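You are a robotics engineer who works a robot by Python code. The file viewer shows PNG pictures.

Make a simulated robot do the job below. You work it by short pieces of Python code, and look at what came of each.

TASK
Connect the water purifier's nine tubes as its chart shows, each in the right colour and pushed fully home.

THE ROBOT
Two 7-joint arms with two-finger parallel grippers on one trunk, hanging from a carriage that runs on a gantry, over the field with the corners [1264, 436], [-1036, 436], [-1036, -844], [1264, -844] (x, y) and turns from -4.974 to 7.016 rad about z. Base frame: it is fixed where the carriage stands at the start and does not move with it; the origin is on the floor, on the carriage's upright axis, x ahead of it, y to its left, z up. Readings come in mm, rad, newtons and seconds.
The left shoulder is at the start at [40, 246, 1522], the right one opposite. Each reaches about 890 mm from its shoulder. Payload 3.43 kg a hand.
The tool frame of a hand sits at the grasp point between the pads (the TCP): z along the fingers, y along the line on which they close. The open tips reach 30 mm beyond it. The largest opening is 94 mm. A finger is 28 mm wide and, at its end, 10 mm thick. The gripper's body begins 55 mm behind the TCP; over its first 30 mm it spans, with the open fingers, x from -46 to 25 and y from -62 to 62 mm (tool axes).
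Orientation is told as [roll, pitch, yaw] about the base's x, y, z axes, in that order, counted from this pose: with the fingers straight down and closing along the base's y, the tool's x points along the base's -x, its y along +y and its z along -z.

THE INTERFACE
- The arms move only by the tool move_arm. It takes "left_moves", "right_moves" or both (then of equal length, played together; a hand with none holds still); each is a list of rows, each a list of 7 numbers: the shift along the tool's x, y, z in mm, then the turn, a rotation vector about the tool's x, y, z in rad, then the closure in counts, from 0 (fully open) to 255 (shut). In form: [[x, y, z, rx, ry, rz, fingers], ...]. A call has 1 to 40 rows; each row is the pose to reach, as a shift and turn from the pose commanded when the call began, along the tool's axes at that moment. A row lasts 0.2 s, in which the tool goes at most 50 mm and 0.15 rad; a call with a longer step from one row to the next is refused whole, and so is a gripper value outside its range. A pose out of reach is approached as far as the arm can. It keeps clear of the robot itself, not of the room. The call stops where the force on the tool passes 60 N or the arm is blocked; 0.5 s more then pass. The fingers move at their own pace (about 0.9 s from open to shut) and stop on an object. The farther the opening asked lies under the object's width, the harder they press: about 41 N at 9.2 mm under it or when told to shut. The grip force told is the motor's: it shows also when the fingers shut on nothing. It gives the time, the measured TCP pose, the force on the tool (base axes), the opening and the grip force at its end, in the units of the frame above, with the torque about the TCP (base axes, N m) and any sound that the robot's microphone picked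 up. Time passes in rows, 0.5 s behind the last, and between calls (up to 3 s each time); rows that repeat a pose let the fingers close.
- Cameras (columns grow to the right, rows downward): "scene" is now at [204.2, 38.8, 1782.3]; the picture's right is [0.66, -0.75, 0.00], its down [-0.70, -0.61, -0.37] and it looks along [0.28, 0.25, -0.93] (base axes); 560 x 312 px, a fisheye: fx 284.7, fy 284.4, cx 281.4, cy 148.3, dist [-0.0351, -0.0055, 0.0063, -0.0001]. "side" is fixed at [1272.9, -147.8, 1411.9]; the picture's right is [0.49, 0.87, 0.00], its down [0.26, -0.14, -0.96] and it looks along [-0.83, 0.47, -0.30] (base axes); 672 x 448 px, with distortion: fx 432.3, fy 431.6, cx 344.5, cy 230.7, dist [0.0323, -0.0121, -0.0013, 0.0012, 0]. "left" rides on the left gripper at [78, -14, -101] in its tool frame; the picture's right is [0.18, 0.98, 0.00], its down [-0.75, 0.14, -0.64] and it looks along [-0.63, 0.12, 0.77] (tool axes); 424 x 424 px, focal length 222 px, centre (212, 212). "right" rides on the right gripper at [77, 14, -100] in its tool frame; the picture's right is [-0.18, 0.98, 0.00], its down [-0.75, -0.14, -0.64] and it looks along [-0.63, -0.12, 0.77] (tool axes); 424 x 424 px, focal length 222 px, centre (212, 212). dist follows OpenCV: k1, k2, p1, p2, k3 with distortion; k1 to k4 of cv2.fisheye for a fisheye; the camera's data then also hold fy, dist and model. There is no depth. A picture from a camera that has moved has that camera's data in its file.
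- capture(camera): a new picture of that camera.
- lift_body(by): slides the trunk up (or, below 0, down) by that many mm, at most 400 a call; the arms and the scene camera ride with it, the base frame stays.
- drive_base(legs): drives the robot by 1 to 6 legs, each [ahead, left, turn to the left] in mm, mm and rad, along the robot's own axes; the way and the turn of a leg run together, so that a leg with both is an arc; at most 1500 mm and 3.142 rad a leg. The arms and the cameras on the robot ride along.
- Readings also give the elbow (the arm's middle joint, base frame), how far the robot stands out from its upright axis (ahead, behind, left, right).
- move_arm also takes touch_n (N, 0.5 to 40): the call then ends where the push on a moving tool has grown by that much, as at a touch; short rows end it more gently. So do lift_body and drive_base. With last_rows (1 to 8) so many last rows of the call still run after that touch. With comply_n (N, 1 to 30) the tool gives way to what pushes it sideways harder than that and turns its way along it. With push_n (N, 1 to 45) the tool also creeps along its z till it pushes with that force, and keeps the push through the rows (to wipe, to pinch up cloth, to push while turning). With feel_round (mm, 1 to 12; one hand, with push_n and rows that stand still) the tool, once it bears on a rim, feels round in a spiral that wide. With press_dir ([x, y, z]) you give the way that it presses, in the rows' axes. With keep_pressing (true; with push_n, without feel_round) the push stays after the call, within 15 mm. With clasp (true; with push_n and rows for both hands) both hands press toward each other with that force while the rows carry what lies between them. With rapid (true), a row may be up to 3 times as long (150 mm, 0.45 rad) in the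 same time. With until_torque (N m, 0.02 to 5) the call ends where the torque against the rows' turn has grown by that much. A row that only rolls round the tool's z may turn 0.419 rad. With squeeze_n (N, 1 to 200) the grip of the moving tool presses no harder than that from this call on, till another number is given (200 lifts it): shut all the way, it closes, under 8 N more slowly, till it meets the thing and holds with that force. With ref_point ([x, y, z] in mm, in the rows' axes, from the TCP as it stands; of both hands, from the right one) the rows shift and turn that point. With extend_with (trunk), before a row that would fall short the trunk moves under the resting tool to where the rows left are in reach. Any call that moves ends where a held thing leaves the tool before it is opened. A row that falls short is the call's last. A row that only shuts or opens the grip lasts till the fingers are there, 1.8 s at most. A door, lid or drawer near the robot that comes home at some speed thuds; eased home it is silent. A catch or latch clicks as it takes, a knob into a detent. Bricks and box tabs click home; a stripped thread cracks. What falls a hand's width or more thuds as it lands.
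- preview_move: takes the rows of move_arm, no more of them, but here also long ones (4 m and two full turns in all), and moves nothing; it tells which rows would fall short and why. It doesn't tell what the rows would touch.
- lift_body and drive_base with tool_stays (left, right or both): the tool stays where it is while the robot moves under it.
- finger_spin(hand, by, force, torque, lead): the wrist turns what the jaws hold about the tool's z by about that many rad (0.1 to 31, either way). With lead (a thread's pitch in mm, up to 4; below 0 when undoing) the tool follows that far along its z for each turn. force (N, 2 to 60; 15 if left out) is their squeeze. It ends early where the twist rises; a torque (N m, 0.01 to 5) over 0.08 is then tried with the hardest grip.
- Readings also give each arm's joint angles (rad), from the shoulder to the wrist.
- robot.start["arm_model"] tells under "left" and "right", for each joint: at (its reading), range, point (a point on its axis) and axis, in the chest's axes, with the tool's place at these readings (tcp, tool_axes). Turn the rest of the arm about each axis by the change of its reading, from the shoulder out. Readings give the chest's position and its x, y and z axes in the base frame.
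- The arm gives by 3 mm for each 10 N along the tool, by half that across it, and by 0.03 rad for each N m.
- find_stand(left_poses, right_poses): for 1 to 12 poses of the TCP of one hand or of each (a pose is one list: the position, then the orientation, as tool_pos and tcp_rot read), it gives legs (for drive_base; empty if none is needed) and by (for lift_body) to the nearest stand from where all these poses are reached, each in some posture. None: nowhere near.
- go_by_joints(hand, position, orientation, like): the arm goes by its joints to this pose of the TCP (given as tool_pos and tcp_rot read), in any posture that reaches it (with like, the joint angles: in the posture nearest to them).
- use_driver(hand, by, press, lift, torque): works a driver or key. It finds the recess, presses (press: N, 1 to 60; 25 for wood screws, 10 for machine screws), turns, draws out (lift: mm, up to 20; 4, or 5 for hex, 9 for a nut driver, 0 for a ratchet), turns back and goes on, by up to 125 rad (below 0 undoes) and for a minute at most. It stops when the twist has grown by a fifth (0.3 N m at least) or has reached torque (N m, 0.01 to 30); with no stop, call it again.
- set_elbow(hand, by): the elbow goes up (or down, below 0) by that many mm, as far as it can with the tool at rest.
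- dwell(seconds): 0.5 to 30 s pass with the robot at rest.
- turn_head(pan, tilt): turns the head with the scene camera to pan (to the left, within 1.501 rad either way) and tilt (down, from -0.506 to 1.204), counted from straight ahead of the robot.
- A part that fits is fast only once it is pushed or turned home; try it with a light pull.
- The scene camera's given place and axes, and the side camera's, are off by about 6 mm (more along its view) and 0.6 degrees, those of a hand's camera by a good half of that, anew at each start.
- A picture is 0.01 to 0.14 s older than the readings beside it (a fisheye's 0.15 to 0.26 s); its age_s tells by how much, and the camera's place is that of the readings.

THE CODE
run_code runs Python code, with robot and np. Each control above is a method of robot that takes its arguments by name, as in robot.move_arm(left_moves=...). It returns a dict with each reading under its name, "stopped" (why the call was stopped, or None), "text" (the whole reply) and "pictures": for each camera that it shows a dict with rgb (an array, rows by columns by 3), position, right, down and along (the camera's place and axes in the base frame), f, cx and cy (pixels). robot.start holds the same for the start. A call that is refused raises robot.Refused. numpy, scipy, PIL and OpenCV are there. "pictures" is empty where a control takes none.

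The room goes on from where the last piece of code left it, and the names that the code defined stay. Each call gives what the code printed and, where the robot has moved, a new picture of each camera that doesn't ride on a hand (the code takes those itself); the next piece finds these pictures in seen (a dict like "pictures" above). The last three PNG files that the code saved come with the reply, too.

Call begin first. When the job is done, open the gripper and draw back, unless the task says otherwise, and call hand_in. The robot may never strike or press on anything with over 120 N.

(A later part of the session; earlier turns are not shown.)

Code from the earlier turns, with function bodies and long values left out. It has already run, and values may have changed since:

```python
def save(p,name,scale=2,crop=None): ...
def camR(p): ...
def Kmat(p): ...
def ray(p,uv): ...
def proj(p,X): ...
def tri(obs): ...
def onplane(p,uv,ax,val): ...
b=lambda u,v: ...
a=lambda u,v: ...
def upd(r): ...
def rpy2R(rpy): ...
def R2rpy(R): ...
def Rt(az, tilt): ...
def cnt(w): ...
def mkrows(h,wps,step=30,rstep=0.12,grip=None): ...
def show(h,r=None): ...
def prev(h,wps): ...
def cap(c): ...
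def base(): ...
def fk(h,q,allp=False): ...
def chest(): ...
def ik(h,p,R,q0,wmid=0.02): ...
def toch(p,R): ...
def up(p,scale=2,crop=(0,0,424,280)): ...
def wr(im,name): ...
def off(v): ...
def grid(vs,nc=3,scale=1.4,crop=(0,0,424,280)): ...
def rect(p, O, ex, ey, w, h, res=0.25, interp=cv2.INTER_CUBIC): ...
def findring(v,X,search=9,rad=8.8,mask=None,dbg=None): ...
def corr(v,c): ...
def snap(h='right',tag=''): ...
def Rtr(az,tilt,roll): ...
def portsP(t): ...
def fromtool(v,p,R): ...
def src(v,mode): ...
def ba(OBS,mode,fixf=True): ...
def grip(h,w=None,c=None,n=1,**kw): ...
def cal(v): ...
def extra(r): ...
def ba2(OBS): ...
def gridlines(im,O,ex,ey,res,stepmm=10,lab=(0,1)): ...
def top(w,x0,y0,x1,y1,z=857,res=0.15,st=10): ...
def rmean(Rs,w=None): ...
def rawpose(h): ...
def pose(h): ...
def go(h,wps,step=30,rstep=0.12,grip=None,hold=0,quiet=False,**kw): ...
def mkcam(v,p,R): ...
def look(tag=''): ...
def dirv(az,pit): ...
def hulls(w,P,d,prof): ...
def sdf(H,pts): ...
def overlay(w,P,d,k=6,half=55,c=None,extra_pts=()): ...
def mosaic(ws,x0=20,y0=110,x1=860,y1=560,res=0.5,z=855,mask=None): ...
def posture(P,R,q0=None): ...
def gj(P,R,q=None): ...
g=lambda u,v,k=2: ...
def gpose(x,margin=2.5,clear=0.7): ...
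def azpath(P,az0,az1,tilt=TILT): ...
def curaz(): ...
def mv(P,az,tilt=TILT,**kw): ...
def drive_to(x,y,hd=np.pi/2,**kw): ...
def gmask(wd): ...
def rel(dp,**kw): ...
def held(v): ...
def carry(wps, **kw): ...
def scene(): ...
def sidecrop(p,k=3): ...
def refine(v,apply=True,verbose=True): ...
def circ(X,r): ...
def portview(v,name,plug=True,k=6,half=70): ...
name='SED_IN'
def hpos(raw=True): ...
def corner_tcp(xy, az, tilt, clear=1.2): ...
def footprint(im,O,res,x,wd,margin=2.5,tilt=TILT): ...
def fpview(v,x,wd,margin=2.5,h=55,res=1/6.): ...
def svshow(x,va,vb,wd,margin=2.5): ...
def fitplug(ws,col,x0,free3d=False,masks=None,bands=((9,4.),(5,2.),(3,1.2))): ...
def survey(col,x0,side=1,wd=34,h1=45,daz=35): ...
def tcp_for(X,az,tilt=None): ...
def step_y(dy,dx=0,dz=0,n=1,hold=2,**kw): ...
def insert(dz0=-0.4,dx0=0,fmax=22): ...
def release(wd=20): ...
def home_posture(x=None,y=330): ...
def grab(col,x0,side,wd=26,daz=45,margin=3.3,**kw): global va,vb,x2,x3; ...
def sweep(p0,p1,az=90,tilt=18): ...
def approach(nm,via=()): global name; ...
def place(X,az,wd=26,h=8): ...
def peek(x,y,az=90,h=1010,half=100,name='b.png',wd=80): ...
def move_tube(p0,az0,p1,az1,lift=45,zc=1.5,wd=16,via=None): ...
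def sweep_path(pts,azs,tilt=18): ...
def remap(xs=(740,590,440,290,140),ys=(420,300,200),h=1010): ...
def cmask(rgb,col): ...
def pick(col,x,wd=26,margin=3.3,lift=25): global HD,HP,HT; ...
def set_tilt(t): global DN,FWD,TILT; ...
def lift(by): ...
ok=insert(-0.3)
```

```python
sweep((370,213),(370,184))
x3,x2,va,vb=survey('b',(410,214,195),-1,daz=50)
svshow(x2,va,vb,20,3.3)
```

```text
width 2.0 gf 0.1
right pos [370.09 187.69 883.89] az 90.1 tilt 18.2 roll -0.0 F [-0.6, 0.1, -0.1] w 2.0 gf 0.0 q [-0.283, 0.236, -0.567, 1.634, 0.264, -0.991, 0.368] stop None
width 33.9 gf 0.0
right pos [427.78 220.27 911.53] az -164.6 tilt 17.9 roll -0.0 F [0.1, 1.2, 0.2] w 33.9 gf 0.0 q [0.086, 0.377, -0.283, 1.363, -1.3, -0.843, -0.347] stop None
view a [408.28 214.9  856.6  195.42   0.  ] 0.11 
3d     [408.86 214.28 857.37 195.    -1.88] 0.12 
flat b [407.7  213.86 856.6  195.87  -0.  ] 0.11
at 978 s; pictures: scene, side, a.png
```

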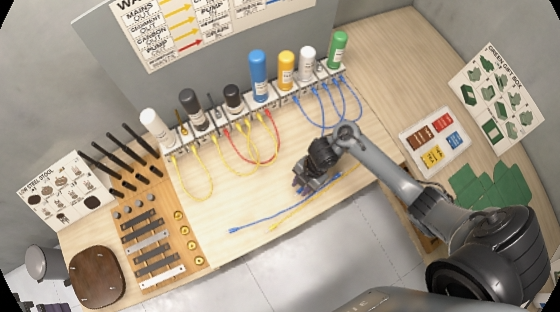

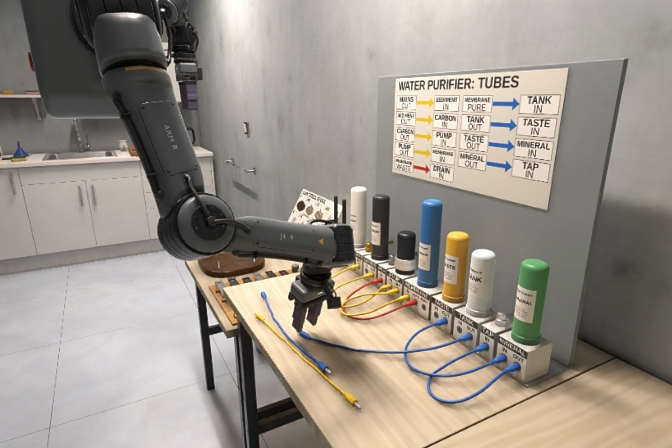

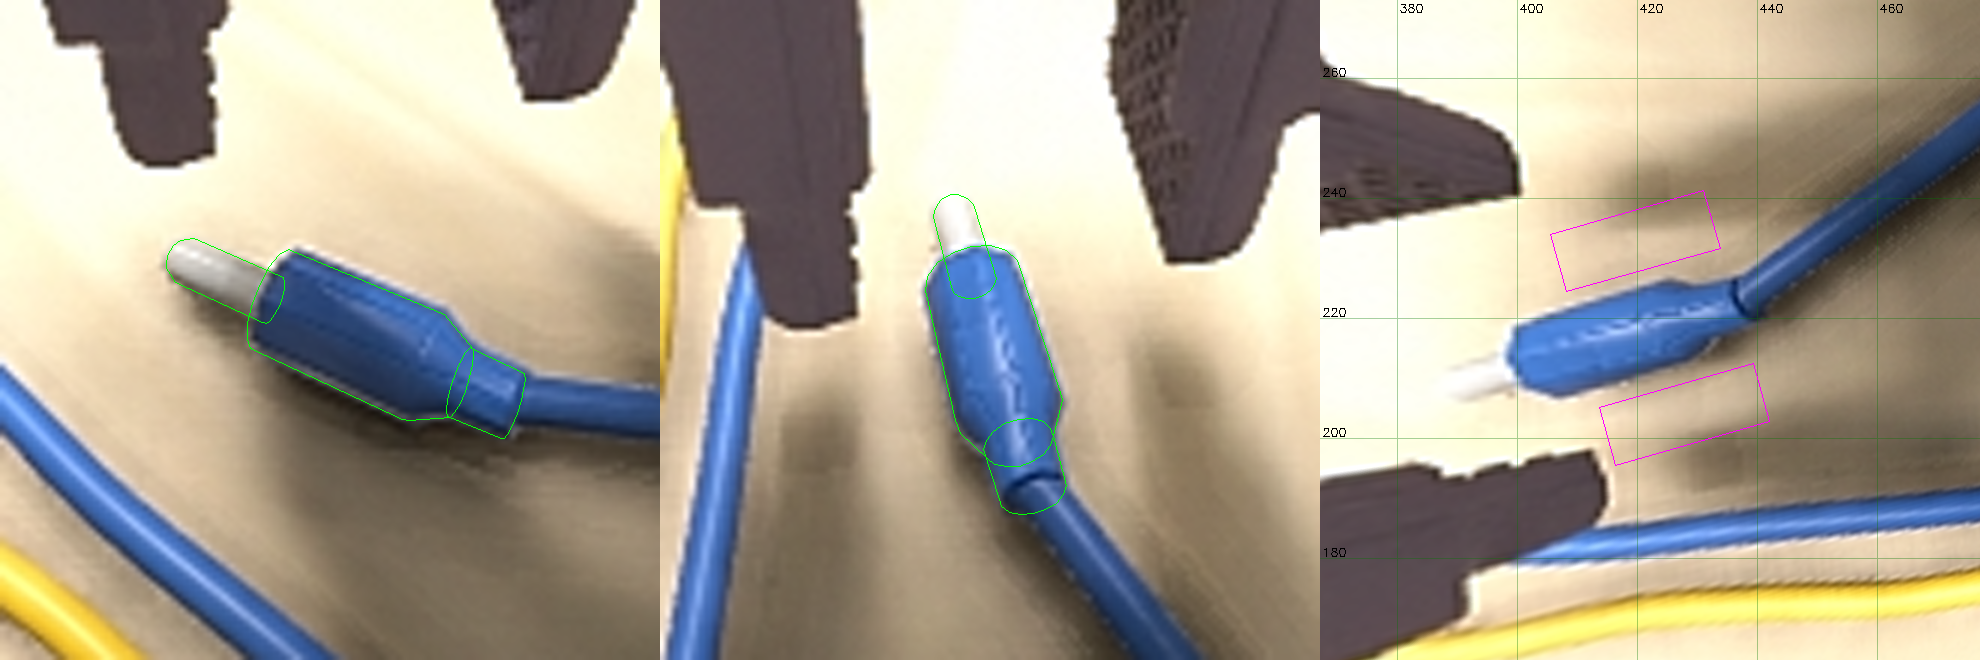

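```python
ok=pick('b',x2,24)
if ok:
    carry([([400,290,930],180)],step=15,quiet=True)
    drive_to(270,-20,tool_stays='right')
    carry([([450,400,950],140)],step=15,quiet=True)
    drive_to(310,40,tool_stays='right')
    v=approach('TASTE_IN',[([515,460,940],105)])
```

```text
width 23.5 gf 0.0
low fit [407.38 213.47 856.6  196.5   -0.  ] 0.11
  >> stopped in row 11 (right hand): the force on the tool changed by as much as was asked; the commanded pose now lies on the row's line, as far along as the tool got
touch z 883.2 (table at 882.9)
last fit [407.57 214.   856.6  196.69  -0.  ] 0.14
HP [-16.49   0.08  33.3 ] margin 3.3
width 12.5 gf 40.7
right pos [432.16 220.24 908.58] az -163.5 tilt 17.8 roll 0.0 F [-0.5, -0.2, -0.5] w 12.5 gf 41.2 q [0.098, 0.389, -0.3, 1.344, -1.297, -0.827, -0.374] stop None
base [267.9  -19.7    1.58] None
base [309.8   38.7    1.57] None
right pos [538.71 477.81 913.23] az 90.0 tilt 18.1 roll 0.0 F [0.5, 0.2, 0.6] w 12.5 gf 41.0 q [-0.03, 0.344, -0.358, 1.504, -0.353, -1.026, 0.764] stop None
rings [('MEM_PURE', [0.1, 0.3]), ('TANK_IN', [0.3, 0.4])] shift [-0.13  0.18 -0.42]
plug-port [  0.57 -22.47  -0.11] [0. 1. 0.]
at 998 s; pictures: scene, side, a.png, b.png
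```

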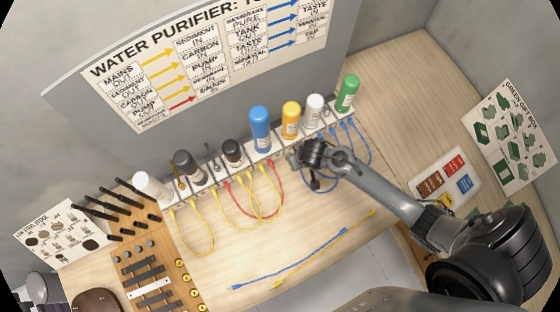

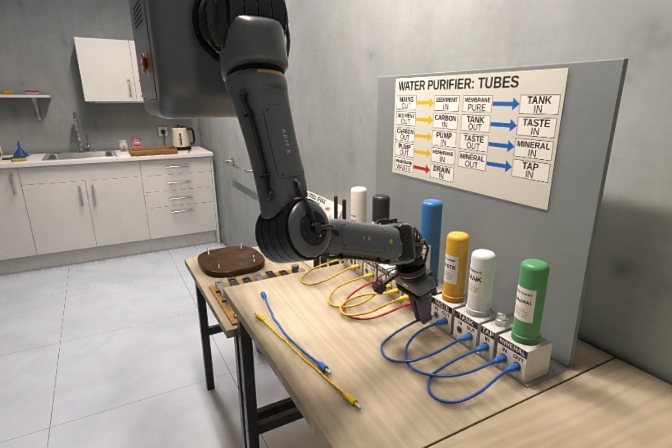

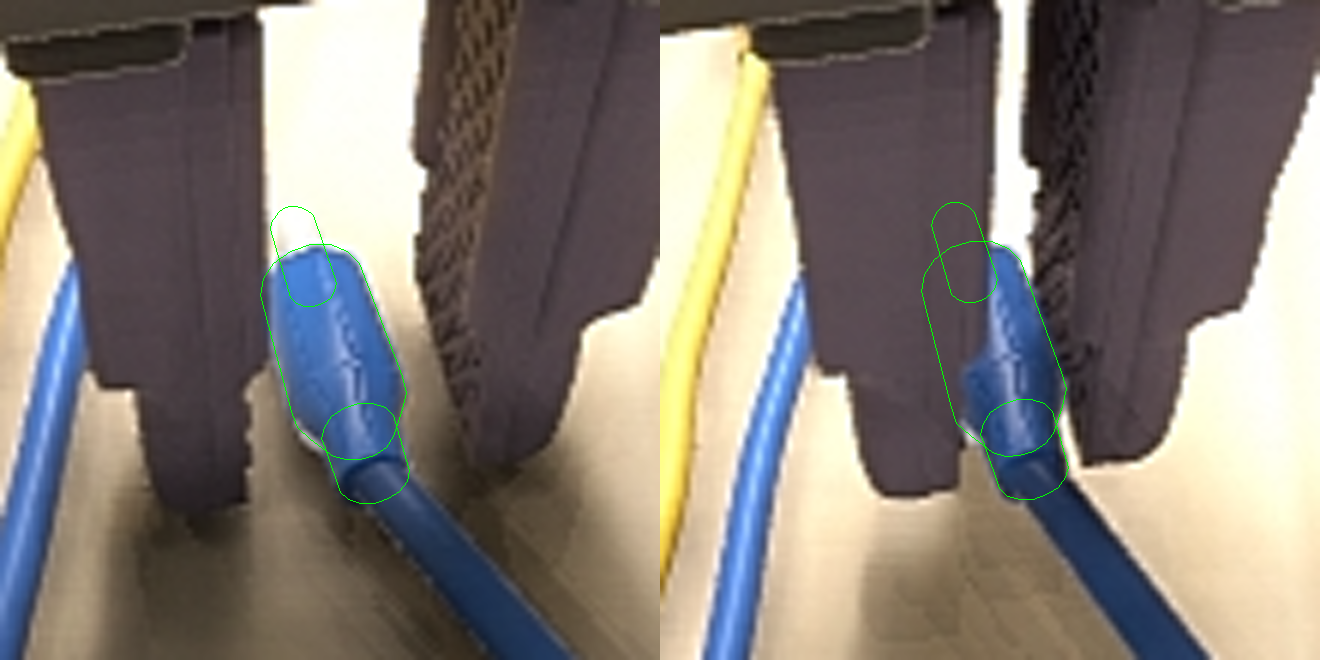

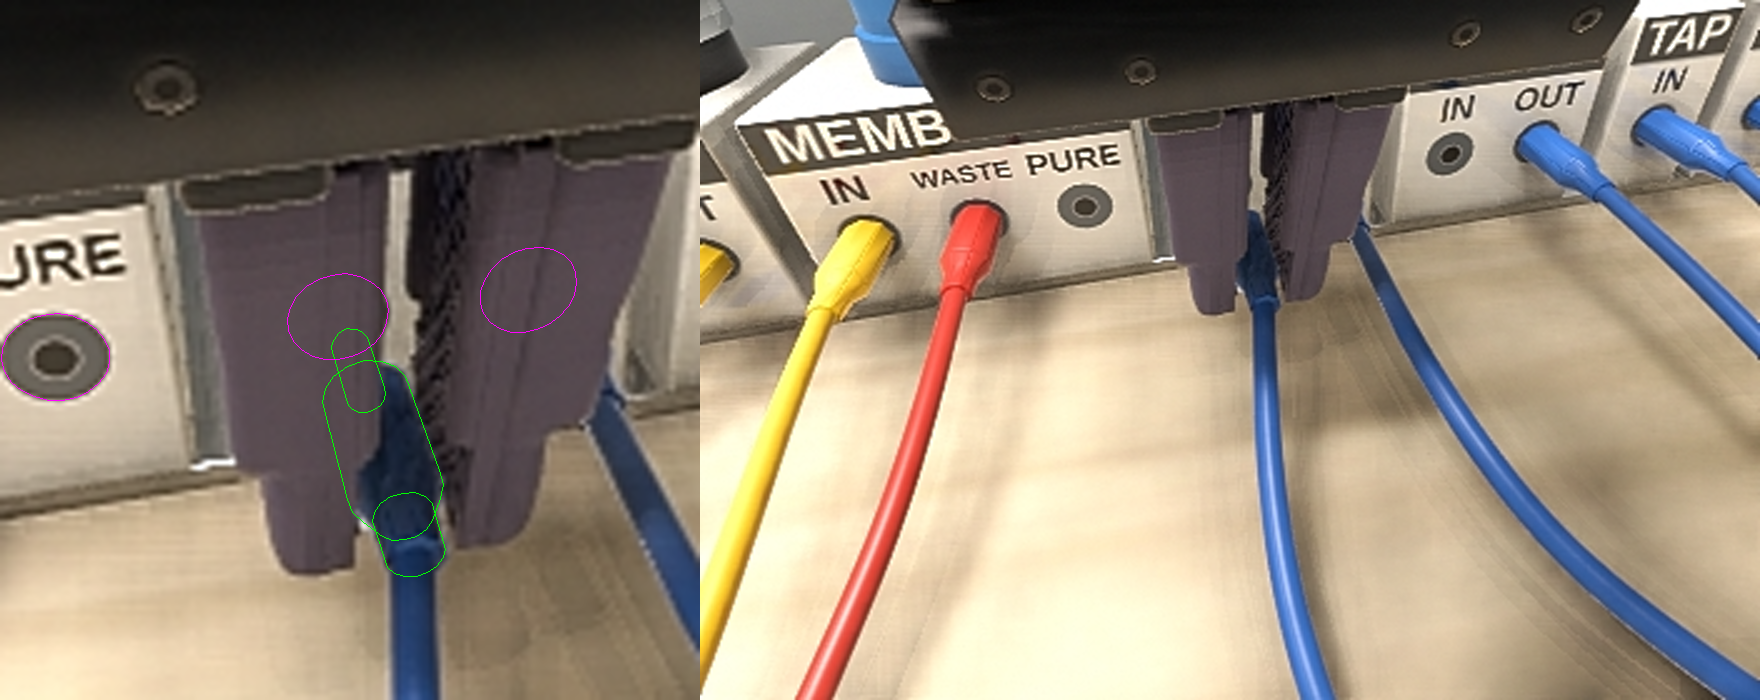

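```python
ok=insert(-0.3)
if ok:
    release(18)
    mv([560,380,1000],90,quiet=True)
    drive_to(330,-140)
    v=peek(560,200,90,h=1040,half=100,name='a.png')
    sweep((622,208),(622,166))
    v=peek(560,200,90,h=1040,half=100)
else:
    v=look();wr(portview(v,name),'a.png')
```

```text
rel [ -0.5 -17.9   0.4] F [0.1, 0.3, -0.1] Tx 0.03 w 12.5
  rel [ -0.9 -15.9  -1. ] F [0.3, -0.2, 0.1] Tx 0.0 w 12.4
  rel [ -0.  -13.2  -1.1] F [-0.3, -0.4, -0.3] Tx -0.04 w 12.4
  rel [ -0.5 -11.2  -1.6] F [0.9, -2.0, -2.9] Tx -0.15 w 12.4
  rel [-1.1 -9.8 -1.4] F [1.3, -3.4, -2.0] Tx -0.17 w 12.4
  rel [ 0.8 -6.  -1.7] F [0.7, -2.4, 0.4] Tx -0.05 w 12.4
  rel [ 2.1 -5.2 -0.9] F [-0.1, -3.3, -1.4] Tx -0.11 w 12.4
  rel [ 0.5 -3.  -2.5] F [1.6, -8.6, 2.4] Tx -0.1 w 12.4
  rel [ 1.5 -1.7 -2.2] F [0.8, -10.1, 2.9] Tx -0.13 w 12.4
  rel [ 1.6 -1.2 -2.2] F [0.6, -11.9, 5.7] Tx -0.14 w 12.4
  rel [ 0.6  0.8 -2. ] F [0.5, -9.1, 3.1] Tx -0.11 w 12.4 heard: snap
  rel [ 0.6  1.2 -2. ] F [0.4, -11.5, 5.5] Tx -0.18 w 12.4
  rel [ 0.5  1.2 -2. ] F [0.2, -15.8, 6.6] Tx -0.21 w 12.4
  rel [ 0.6  1.2 -1.9] F [0.7, -3.6, 0.3] Tx -0.18 w 12.4
  rel [ 0.4  1.2 -1.9] F [1.0, 1.3, -0.6] Tx -0.04 w 12.4
  rel [ 0.5  1.1 -2. ] F [1.2, 7.0, -3.5] Tx -0.01 w 12.4
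  rel [ 0.5  1.1 -1.9] F [0.5, 2.3, -1.0] Tx 0.03 w 12.4
SNAP; depth 1.2; pull 7.0 N moved -0.1
width 18.5 gf 0.0
base [ 326.3  -138.7     1.57] None
width 80.1 gf 0.1
width 1.0 gf 0.0
right pos [621.63 169.76 883.4 ] az 90.0 tilt 18.1 roll -0.0 F [0.1, 0.2, -0.1] w 1.0 gf 0.1 q [-0.457, 0.105, 0.065, 1.691, -0.195, -0.908, 0.18] stop None
width 79.6 gf 0.1
at 1032 s; pictures: scene, side, a.png, b.png
```

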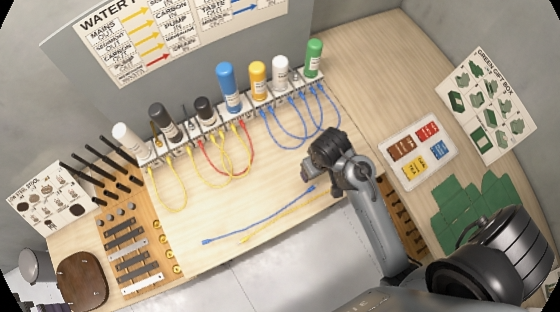

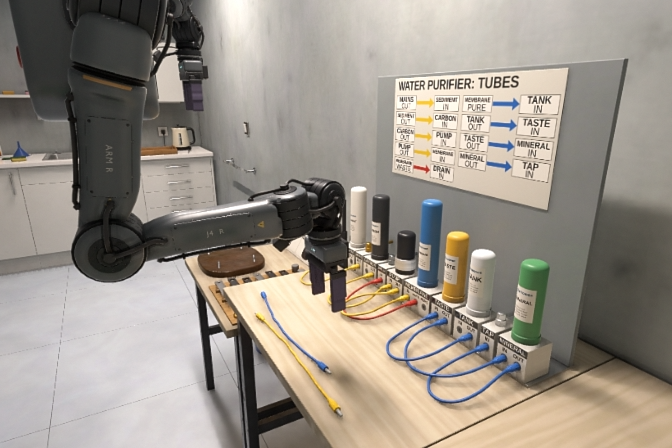

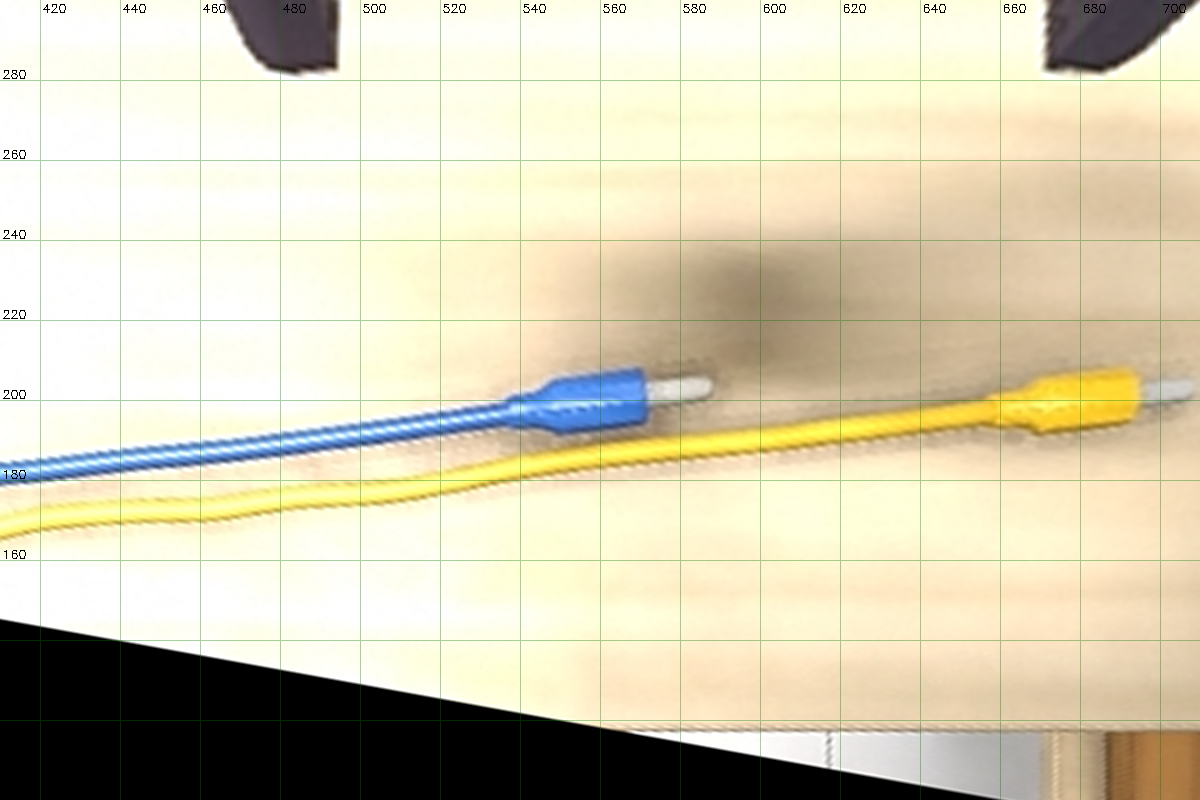

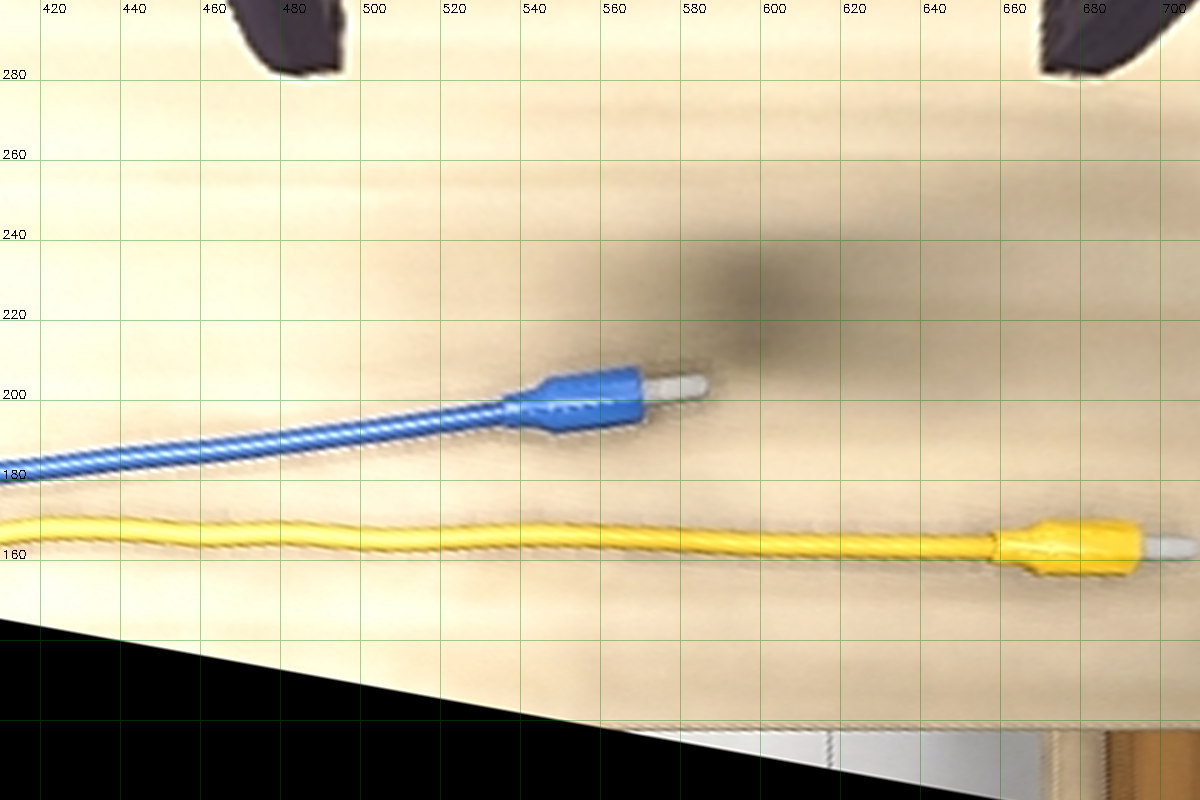

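```python
ok=grab('b',(569,201,6),1,wd=24)
if ok:
    carry([([580,300,930],15)],step=15,quiet=True)
    drive_to(370,-20,tool_stays='right')
    carry([([660,400,945],25)],step=15,quiet=True)
    drive_to(380,35,tool_stays='right')
    v=approach('TANK_IN',[([700,445,945],30),([650,465,940],65)])
```

```text
width 33.6 gf 0.1
right pos [550.91 198.91 911.09] az 6.8 tilt 17.9 roll 0.0 F [0.6, -0.8, 0.5] w 33.6 gf 0.1 q [-0.061, 0.297, -0.716, 1.559, 0.754, -1.466, 1.436] stop None
view a [571.12 200.82 856.6    6.77  -0.  ] 0.09 
3d     [570.35 200.26 857.23   7.23  -3.02] 0.11 
flat b [571.39 199.92 856.6    6.73  -0.  ] 0.11
width 23.7 gf 0.1
low fit [570.83 200.52 856.6    7.16  -0.  ] 0.13
  >> stopped in row 11 (right hand): the force on the tool changed by as much as was asked; the commanded pose now lies on the row's line, as far along as the tool got
touch z 883.2 (table at 882.9)
last fit [571.34 200.58 856.6    7.76  -0.  ] 0.16
HP [-16.92   0.12  33.62] margin 4.0
width 12.2 gf 40.8
right pos [545.89 196.39 908.74] az 7.1 tilt 18.2 roll -0.1 F [0.5, -0.4, -0.6] w 12.2 gf 40.5 q [-0.051, 0.295, -0.745, 1.543, 0.773, -1.466, 1.435] stop None
base [375.7  -17.     1.57] None
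base [376.3   32.8    1.57] None
right pos [620.1  477.41 913.77] az 90.0 tilt 18.1 roll 0.0 F [-0.4, -0.5, -0.2] w 12.1 gf 41.2 q [-0.089, 0.166, -0.143, 1.503, -0.195, -1.066, 0.372] stop None
rings [('MEM_PURE', [-0.3, -1.0])] shift [-0.03  0.41  0.62]
plug-port [ -0.4  -22.13   1.63] [0. 1. 0.]
at 1059 s; pictures: scene, side, c.png, a.png, b.png
```

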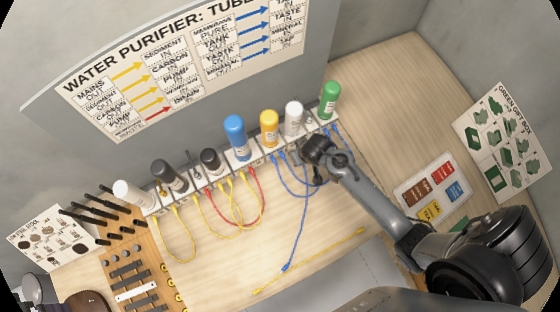

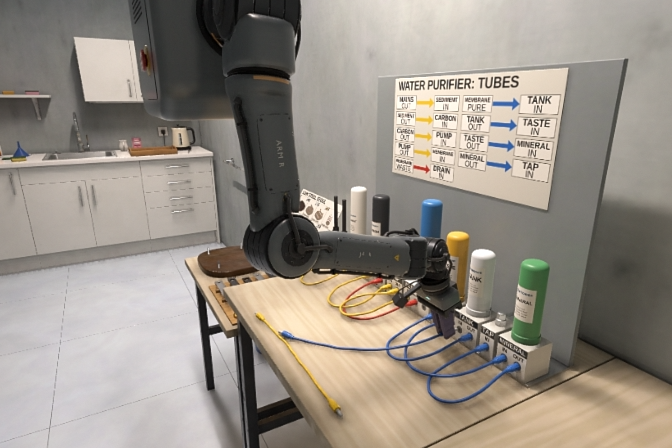

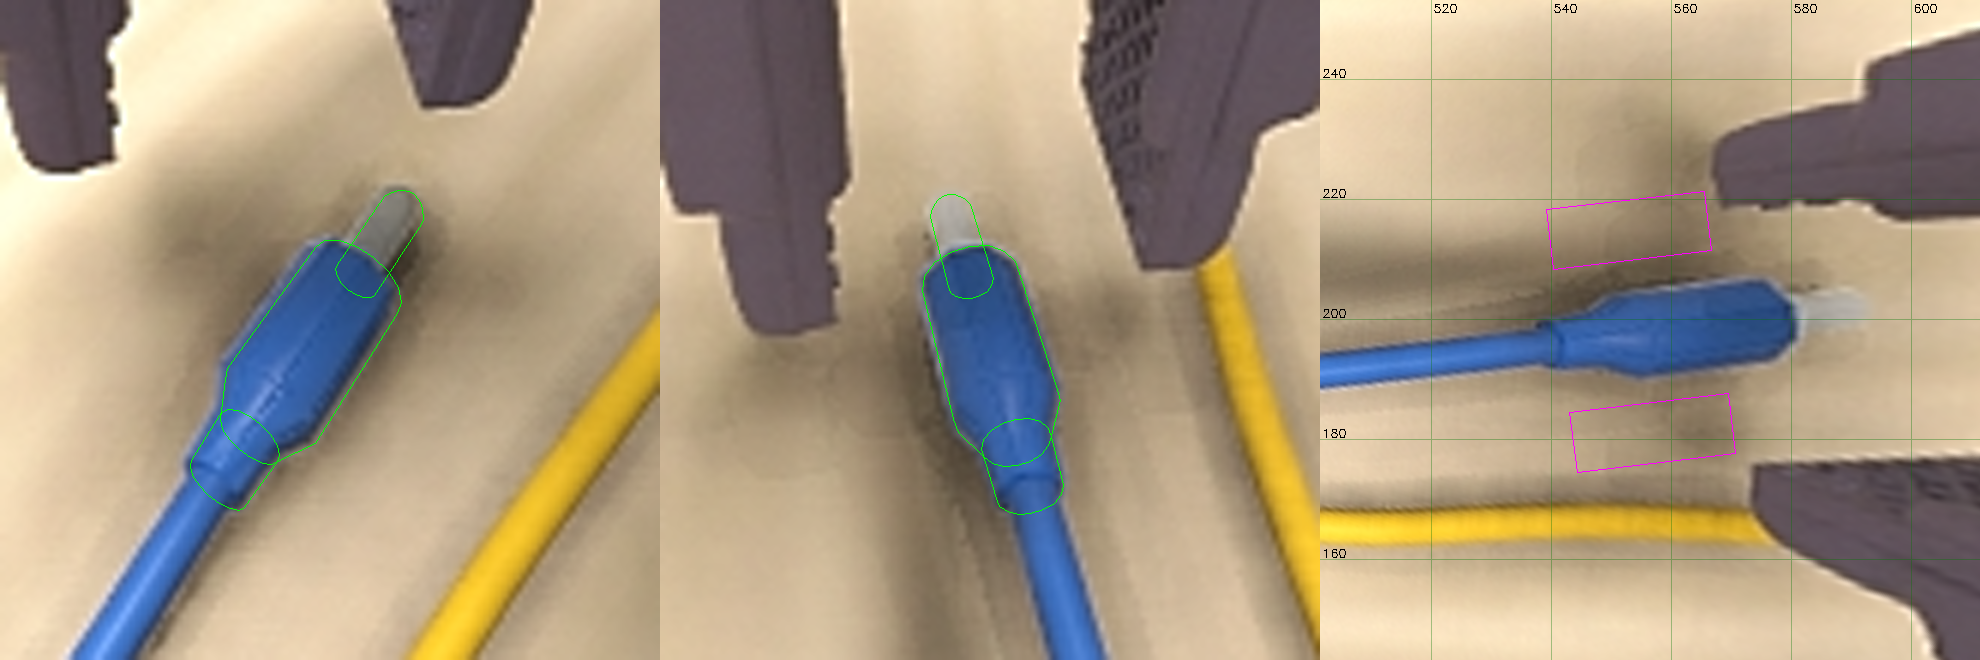

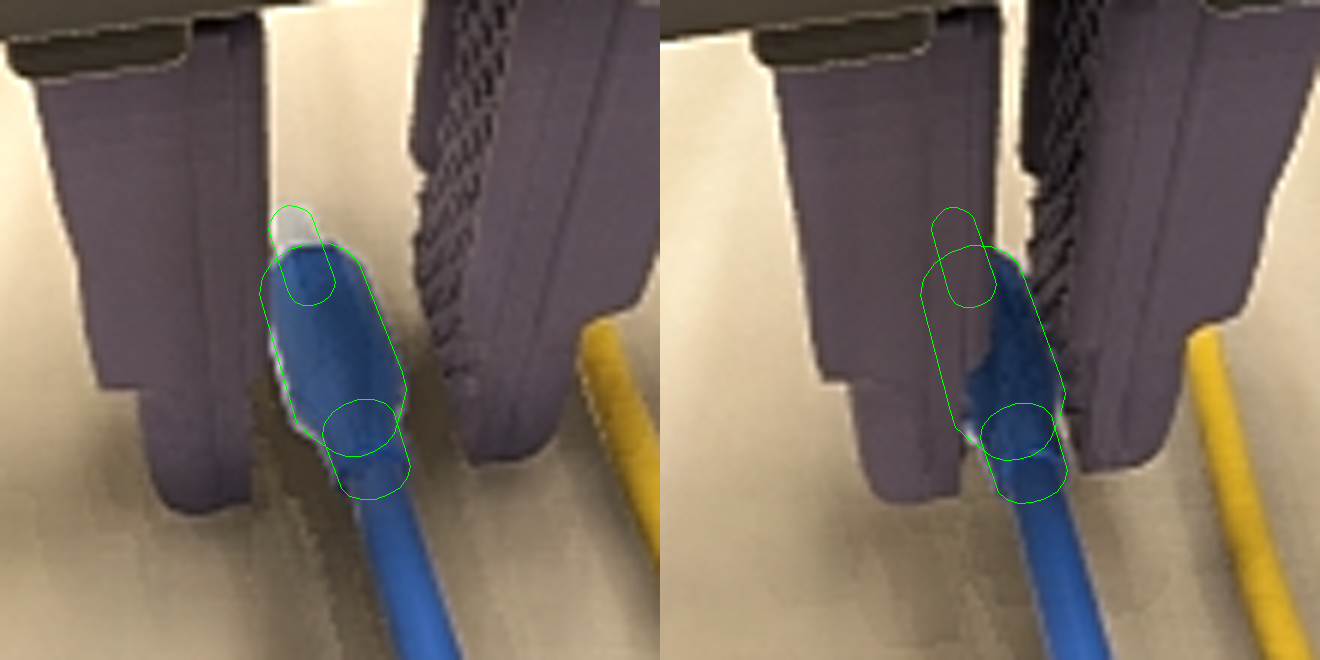

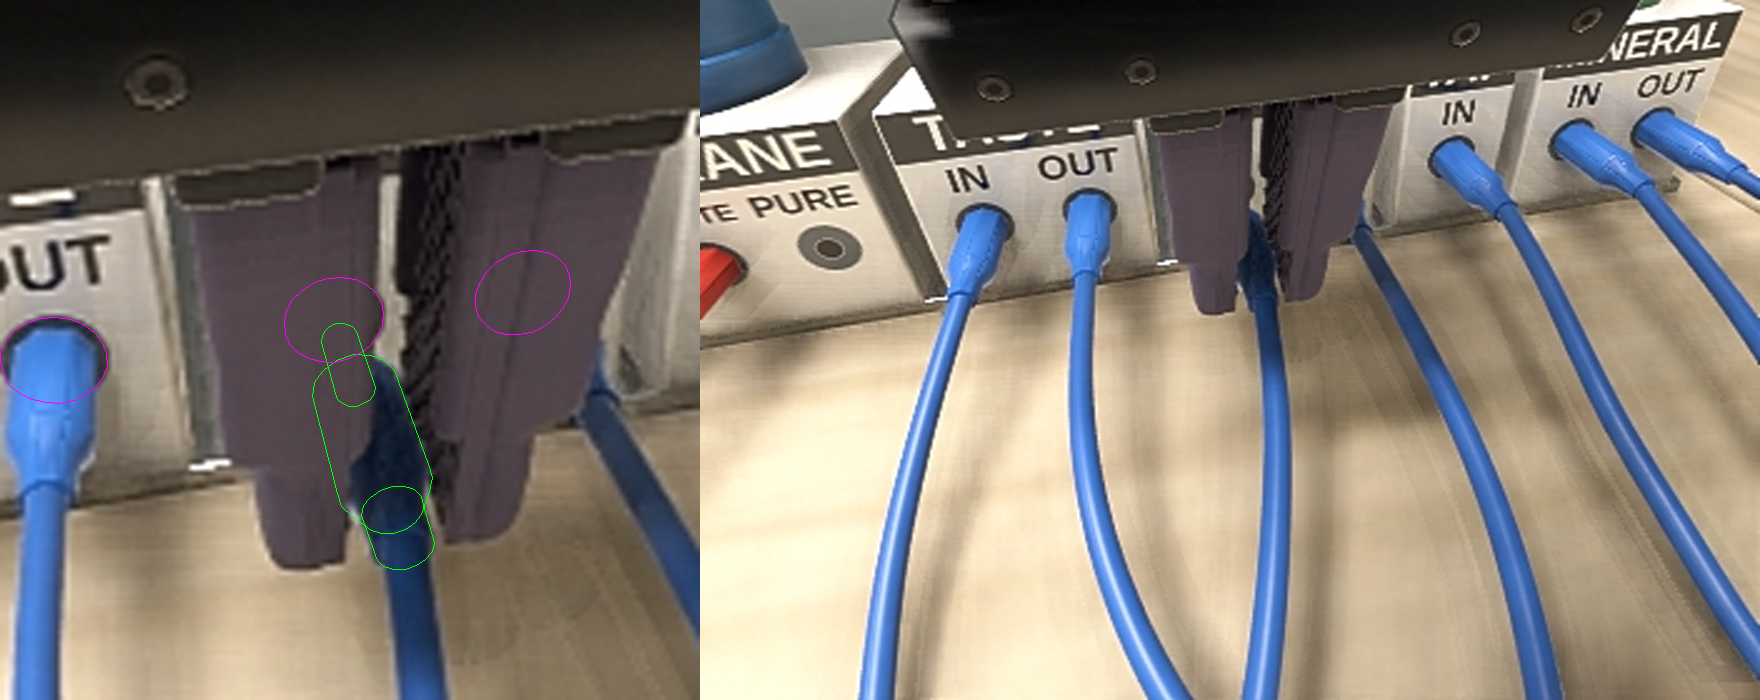

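```python
ok=insert(-0.2)
if ok:
    release(18)
    mv([600,380,1000],90,quiet=True)
    drive_to(220,-140)
    v=peek(420,205,90,h=1040,half=100)
else:
    v=look();wr(portview(v,name),'a.png')
```

```text
rel [  0.4 -17.7  -1.8] F [0.2, -0.2, 0.4] Tx 0.0 w 12.1
  rel [  0.1 -15.4  -0.3] F [-0.3, -0.4, -0.1] Tx 0.01 w 12.1
  rel [  0.6 -12.1  -0.5] F [0.4, -2.6, -2.2] Tx -0.11 w 12.1
  rel [  0.6 -10.2  -1.2] F [-1.3, -2.5, -1.1] Tx -0.05 w 12.1
  rel [ 0.3 -7.7 -1.4] F [1.4, -2.3, 0.1] Tx -0.08 w 12.1
  rel [ 0.9 -5.5 -0.4] F [0.4, -2.0, -1.3] Tx -0.14 w 12.1
  rel [ 1.3 -4.3 -0.7] F [0.1, -6.6, 1.0] Tx -0.1 w 12.1
  rel [ 1.  -2.7 -0.7] F [-1.5, -9.8, 3.4] Tx -0.1 w 12.1
  rel [ 1.7 -3.3 -1.3] F [-0.8, -12.5, 4.8] Tx -0.1 w 12.1
  rel [-0.3  1.3 -1.7] F [0.5, -9.0, 3.8] Tx -0.13 w 12.1 heard: snap
  rel [-0.3  1.6 -1.7] F [0.8, -11.9, 3.8] Tx -0.1 w 12.1
  rel [-0.3  1.5 -1.7] F [-1.3, -16.0, 5.7] Tx -0.07 w 12.1
  rel [-0.4  1.6 -1.7] F [1.4, -1.0, 0.2] Tx -0.08 w 12.1
  rel [-0.3  1.6 -1.8] F [0.5, 3.9, -3.4] Tx -0.04 w 12.1
  rel [-0.2  1.5 -1.8] F [-0.1, 0.2, -0.1] Tx 0.04 w 12.1
SNAP; depth 1.5; pull 3.9 N moved -0.0
width 18.0 gf 0.0
base [ 221.1  -139.9     1.58] None
width 80.2 gf 0.1
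at 1080 s; pictures: scene, side, b.png
```

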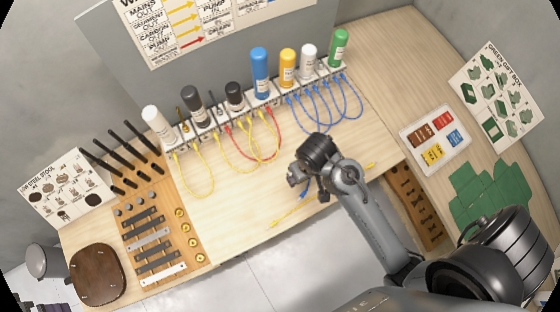

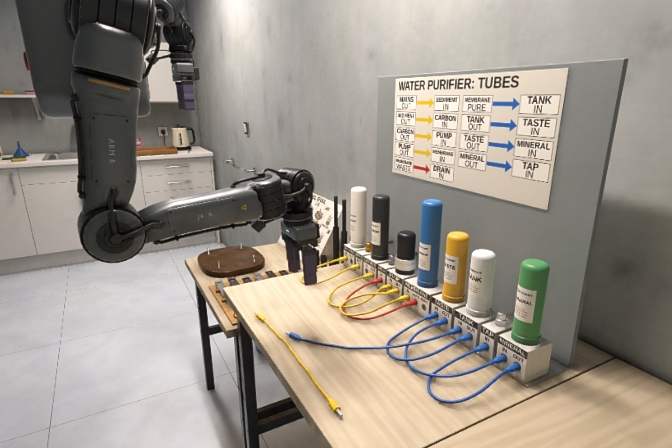

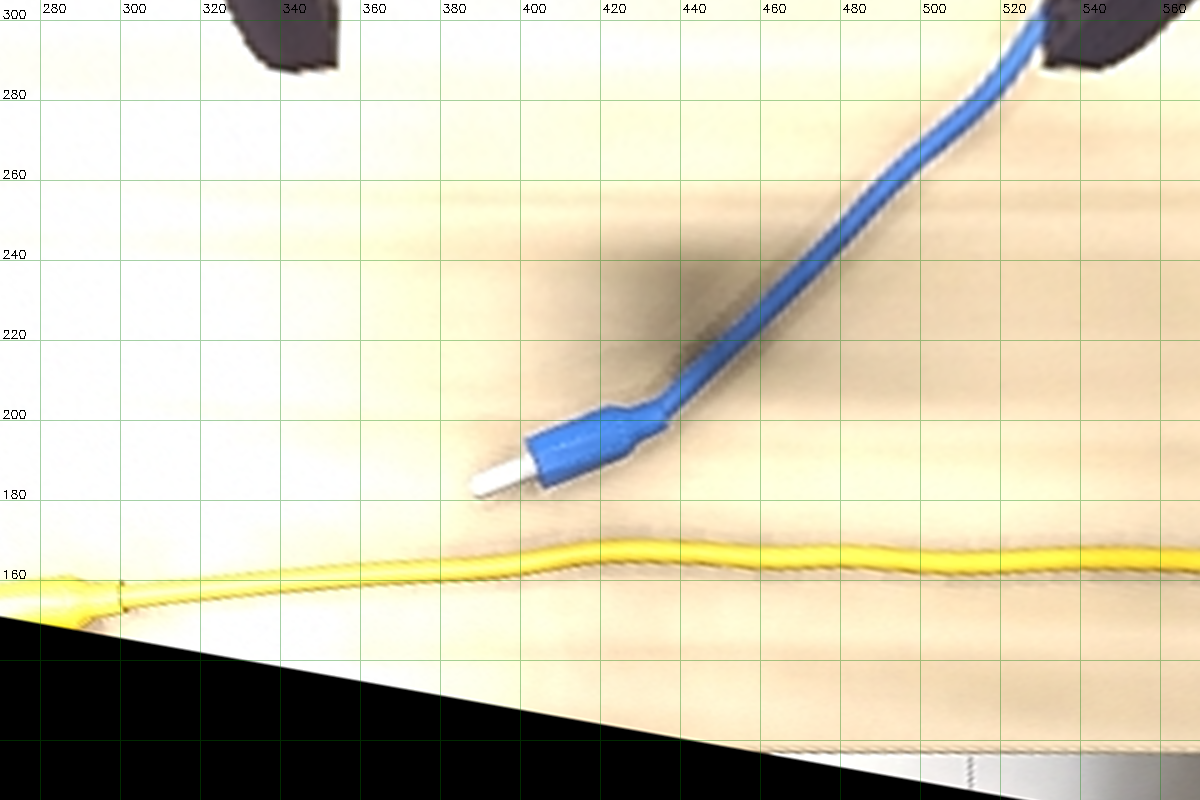

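```python
ok=grab('b',(404,189,202),-1,wd=21,daz=50)
if ok:
    carry([([385,280,930],185)],step=15,quiet=True)
    drive_to(240,-20,tool_stays='right')
    carry([([420,400,955],140)],step=15,quiet=True)
    drive_to(260,40,tool_stays='right')
    v=approach('MEM_PURE',[([475,460,945],105)])
```

```text
width 34.4 gf 0.0
right pos [421.54 196.3  911.45] az -160.7 tilt 18.0 roll 0.1 F [0.9, 0.4, 0.1] w 34.4 gf 0.0 q [0.002, 0.187, 0.017, 1.363, -1.421, -1.084, -0.564] stop None
view a [402.47 190.17 856.6  199.18   0.  ] 0.15 
3d     [402.97 189.34 857.22 199.97  -1.1 ] 0.17 
flat b [401.99 188.75 856.6  200.97  -0.  ] 0.15
width 21.3 gf 0.1
low fit [401.37 188.02 856.6  202.    -0.  ] 0.12
  >> stopped in row 11 (right hand): the force on the tool changed by as much as was asked; the commanded pose now lies on the row's line, as far along as the tool got
touch z 882.5 (table at 882.9)
last fit [401.44 187.83 856.6  202.56  -0.  ] 0.12
HP [-16.39   0.16  33.35] margin 4.3
width 12.2 gf 41.0
right pos [426.36 197.25 908.53] az -158.3 tilt 17.9 roll -0.1 F [0.1, -0.4, 0.1] w 12.1 gf 40.9 q [0.012, 0.209, -0.009, 1.347, -1.414, -1.065, -0.595] stop None
  !! off target by [-3.2  -1.46  0.25]
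base [244.8  -20.2    1.58] None
base [257.7   43.6    1.57] None
right pos [490.42 477.47 911.87] az 89.9 tilt 18.0 roll 0.1 F [0.4, -0.2, -0.1] w 12.1 gf 41.1 q [-0.051, 0.325, -0.314, 1.51, -0.344, -1.031, 0.721] stop None
rings [] shift [0. 0. 0.]
plug-port [ -0.37 -23.71  -1.33] [ 0.  1. -0.]
at 1105 s; pictures: scene, side, c.png, a.png, b.png
```

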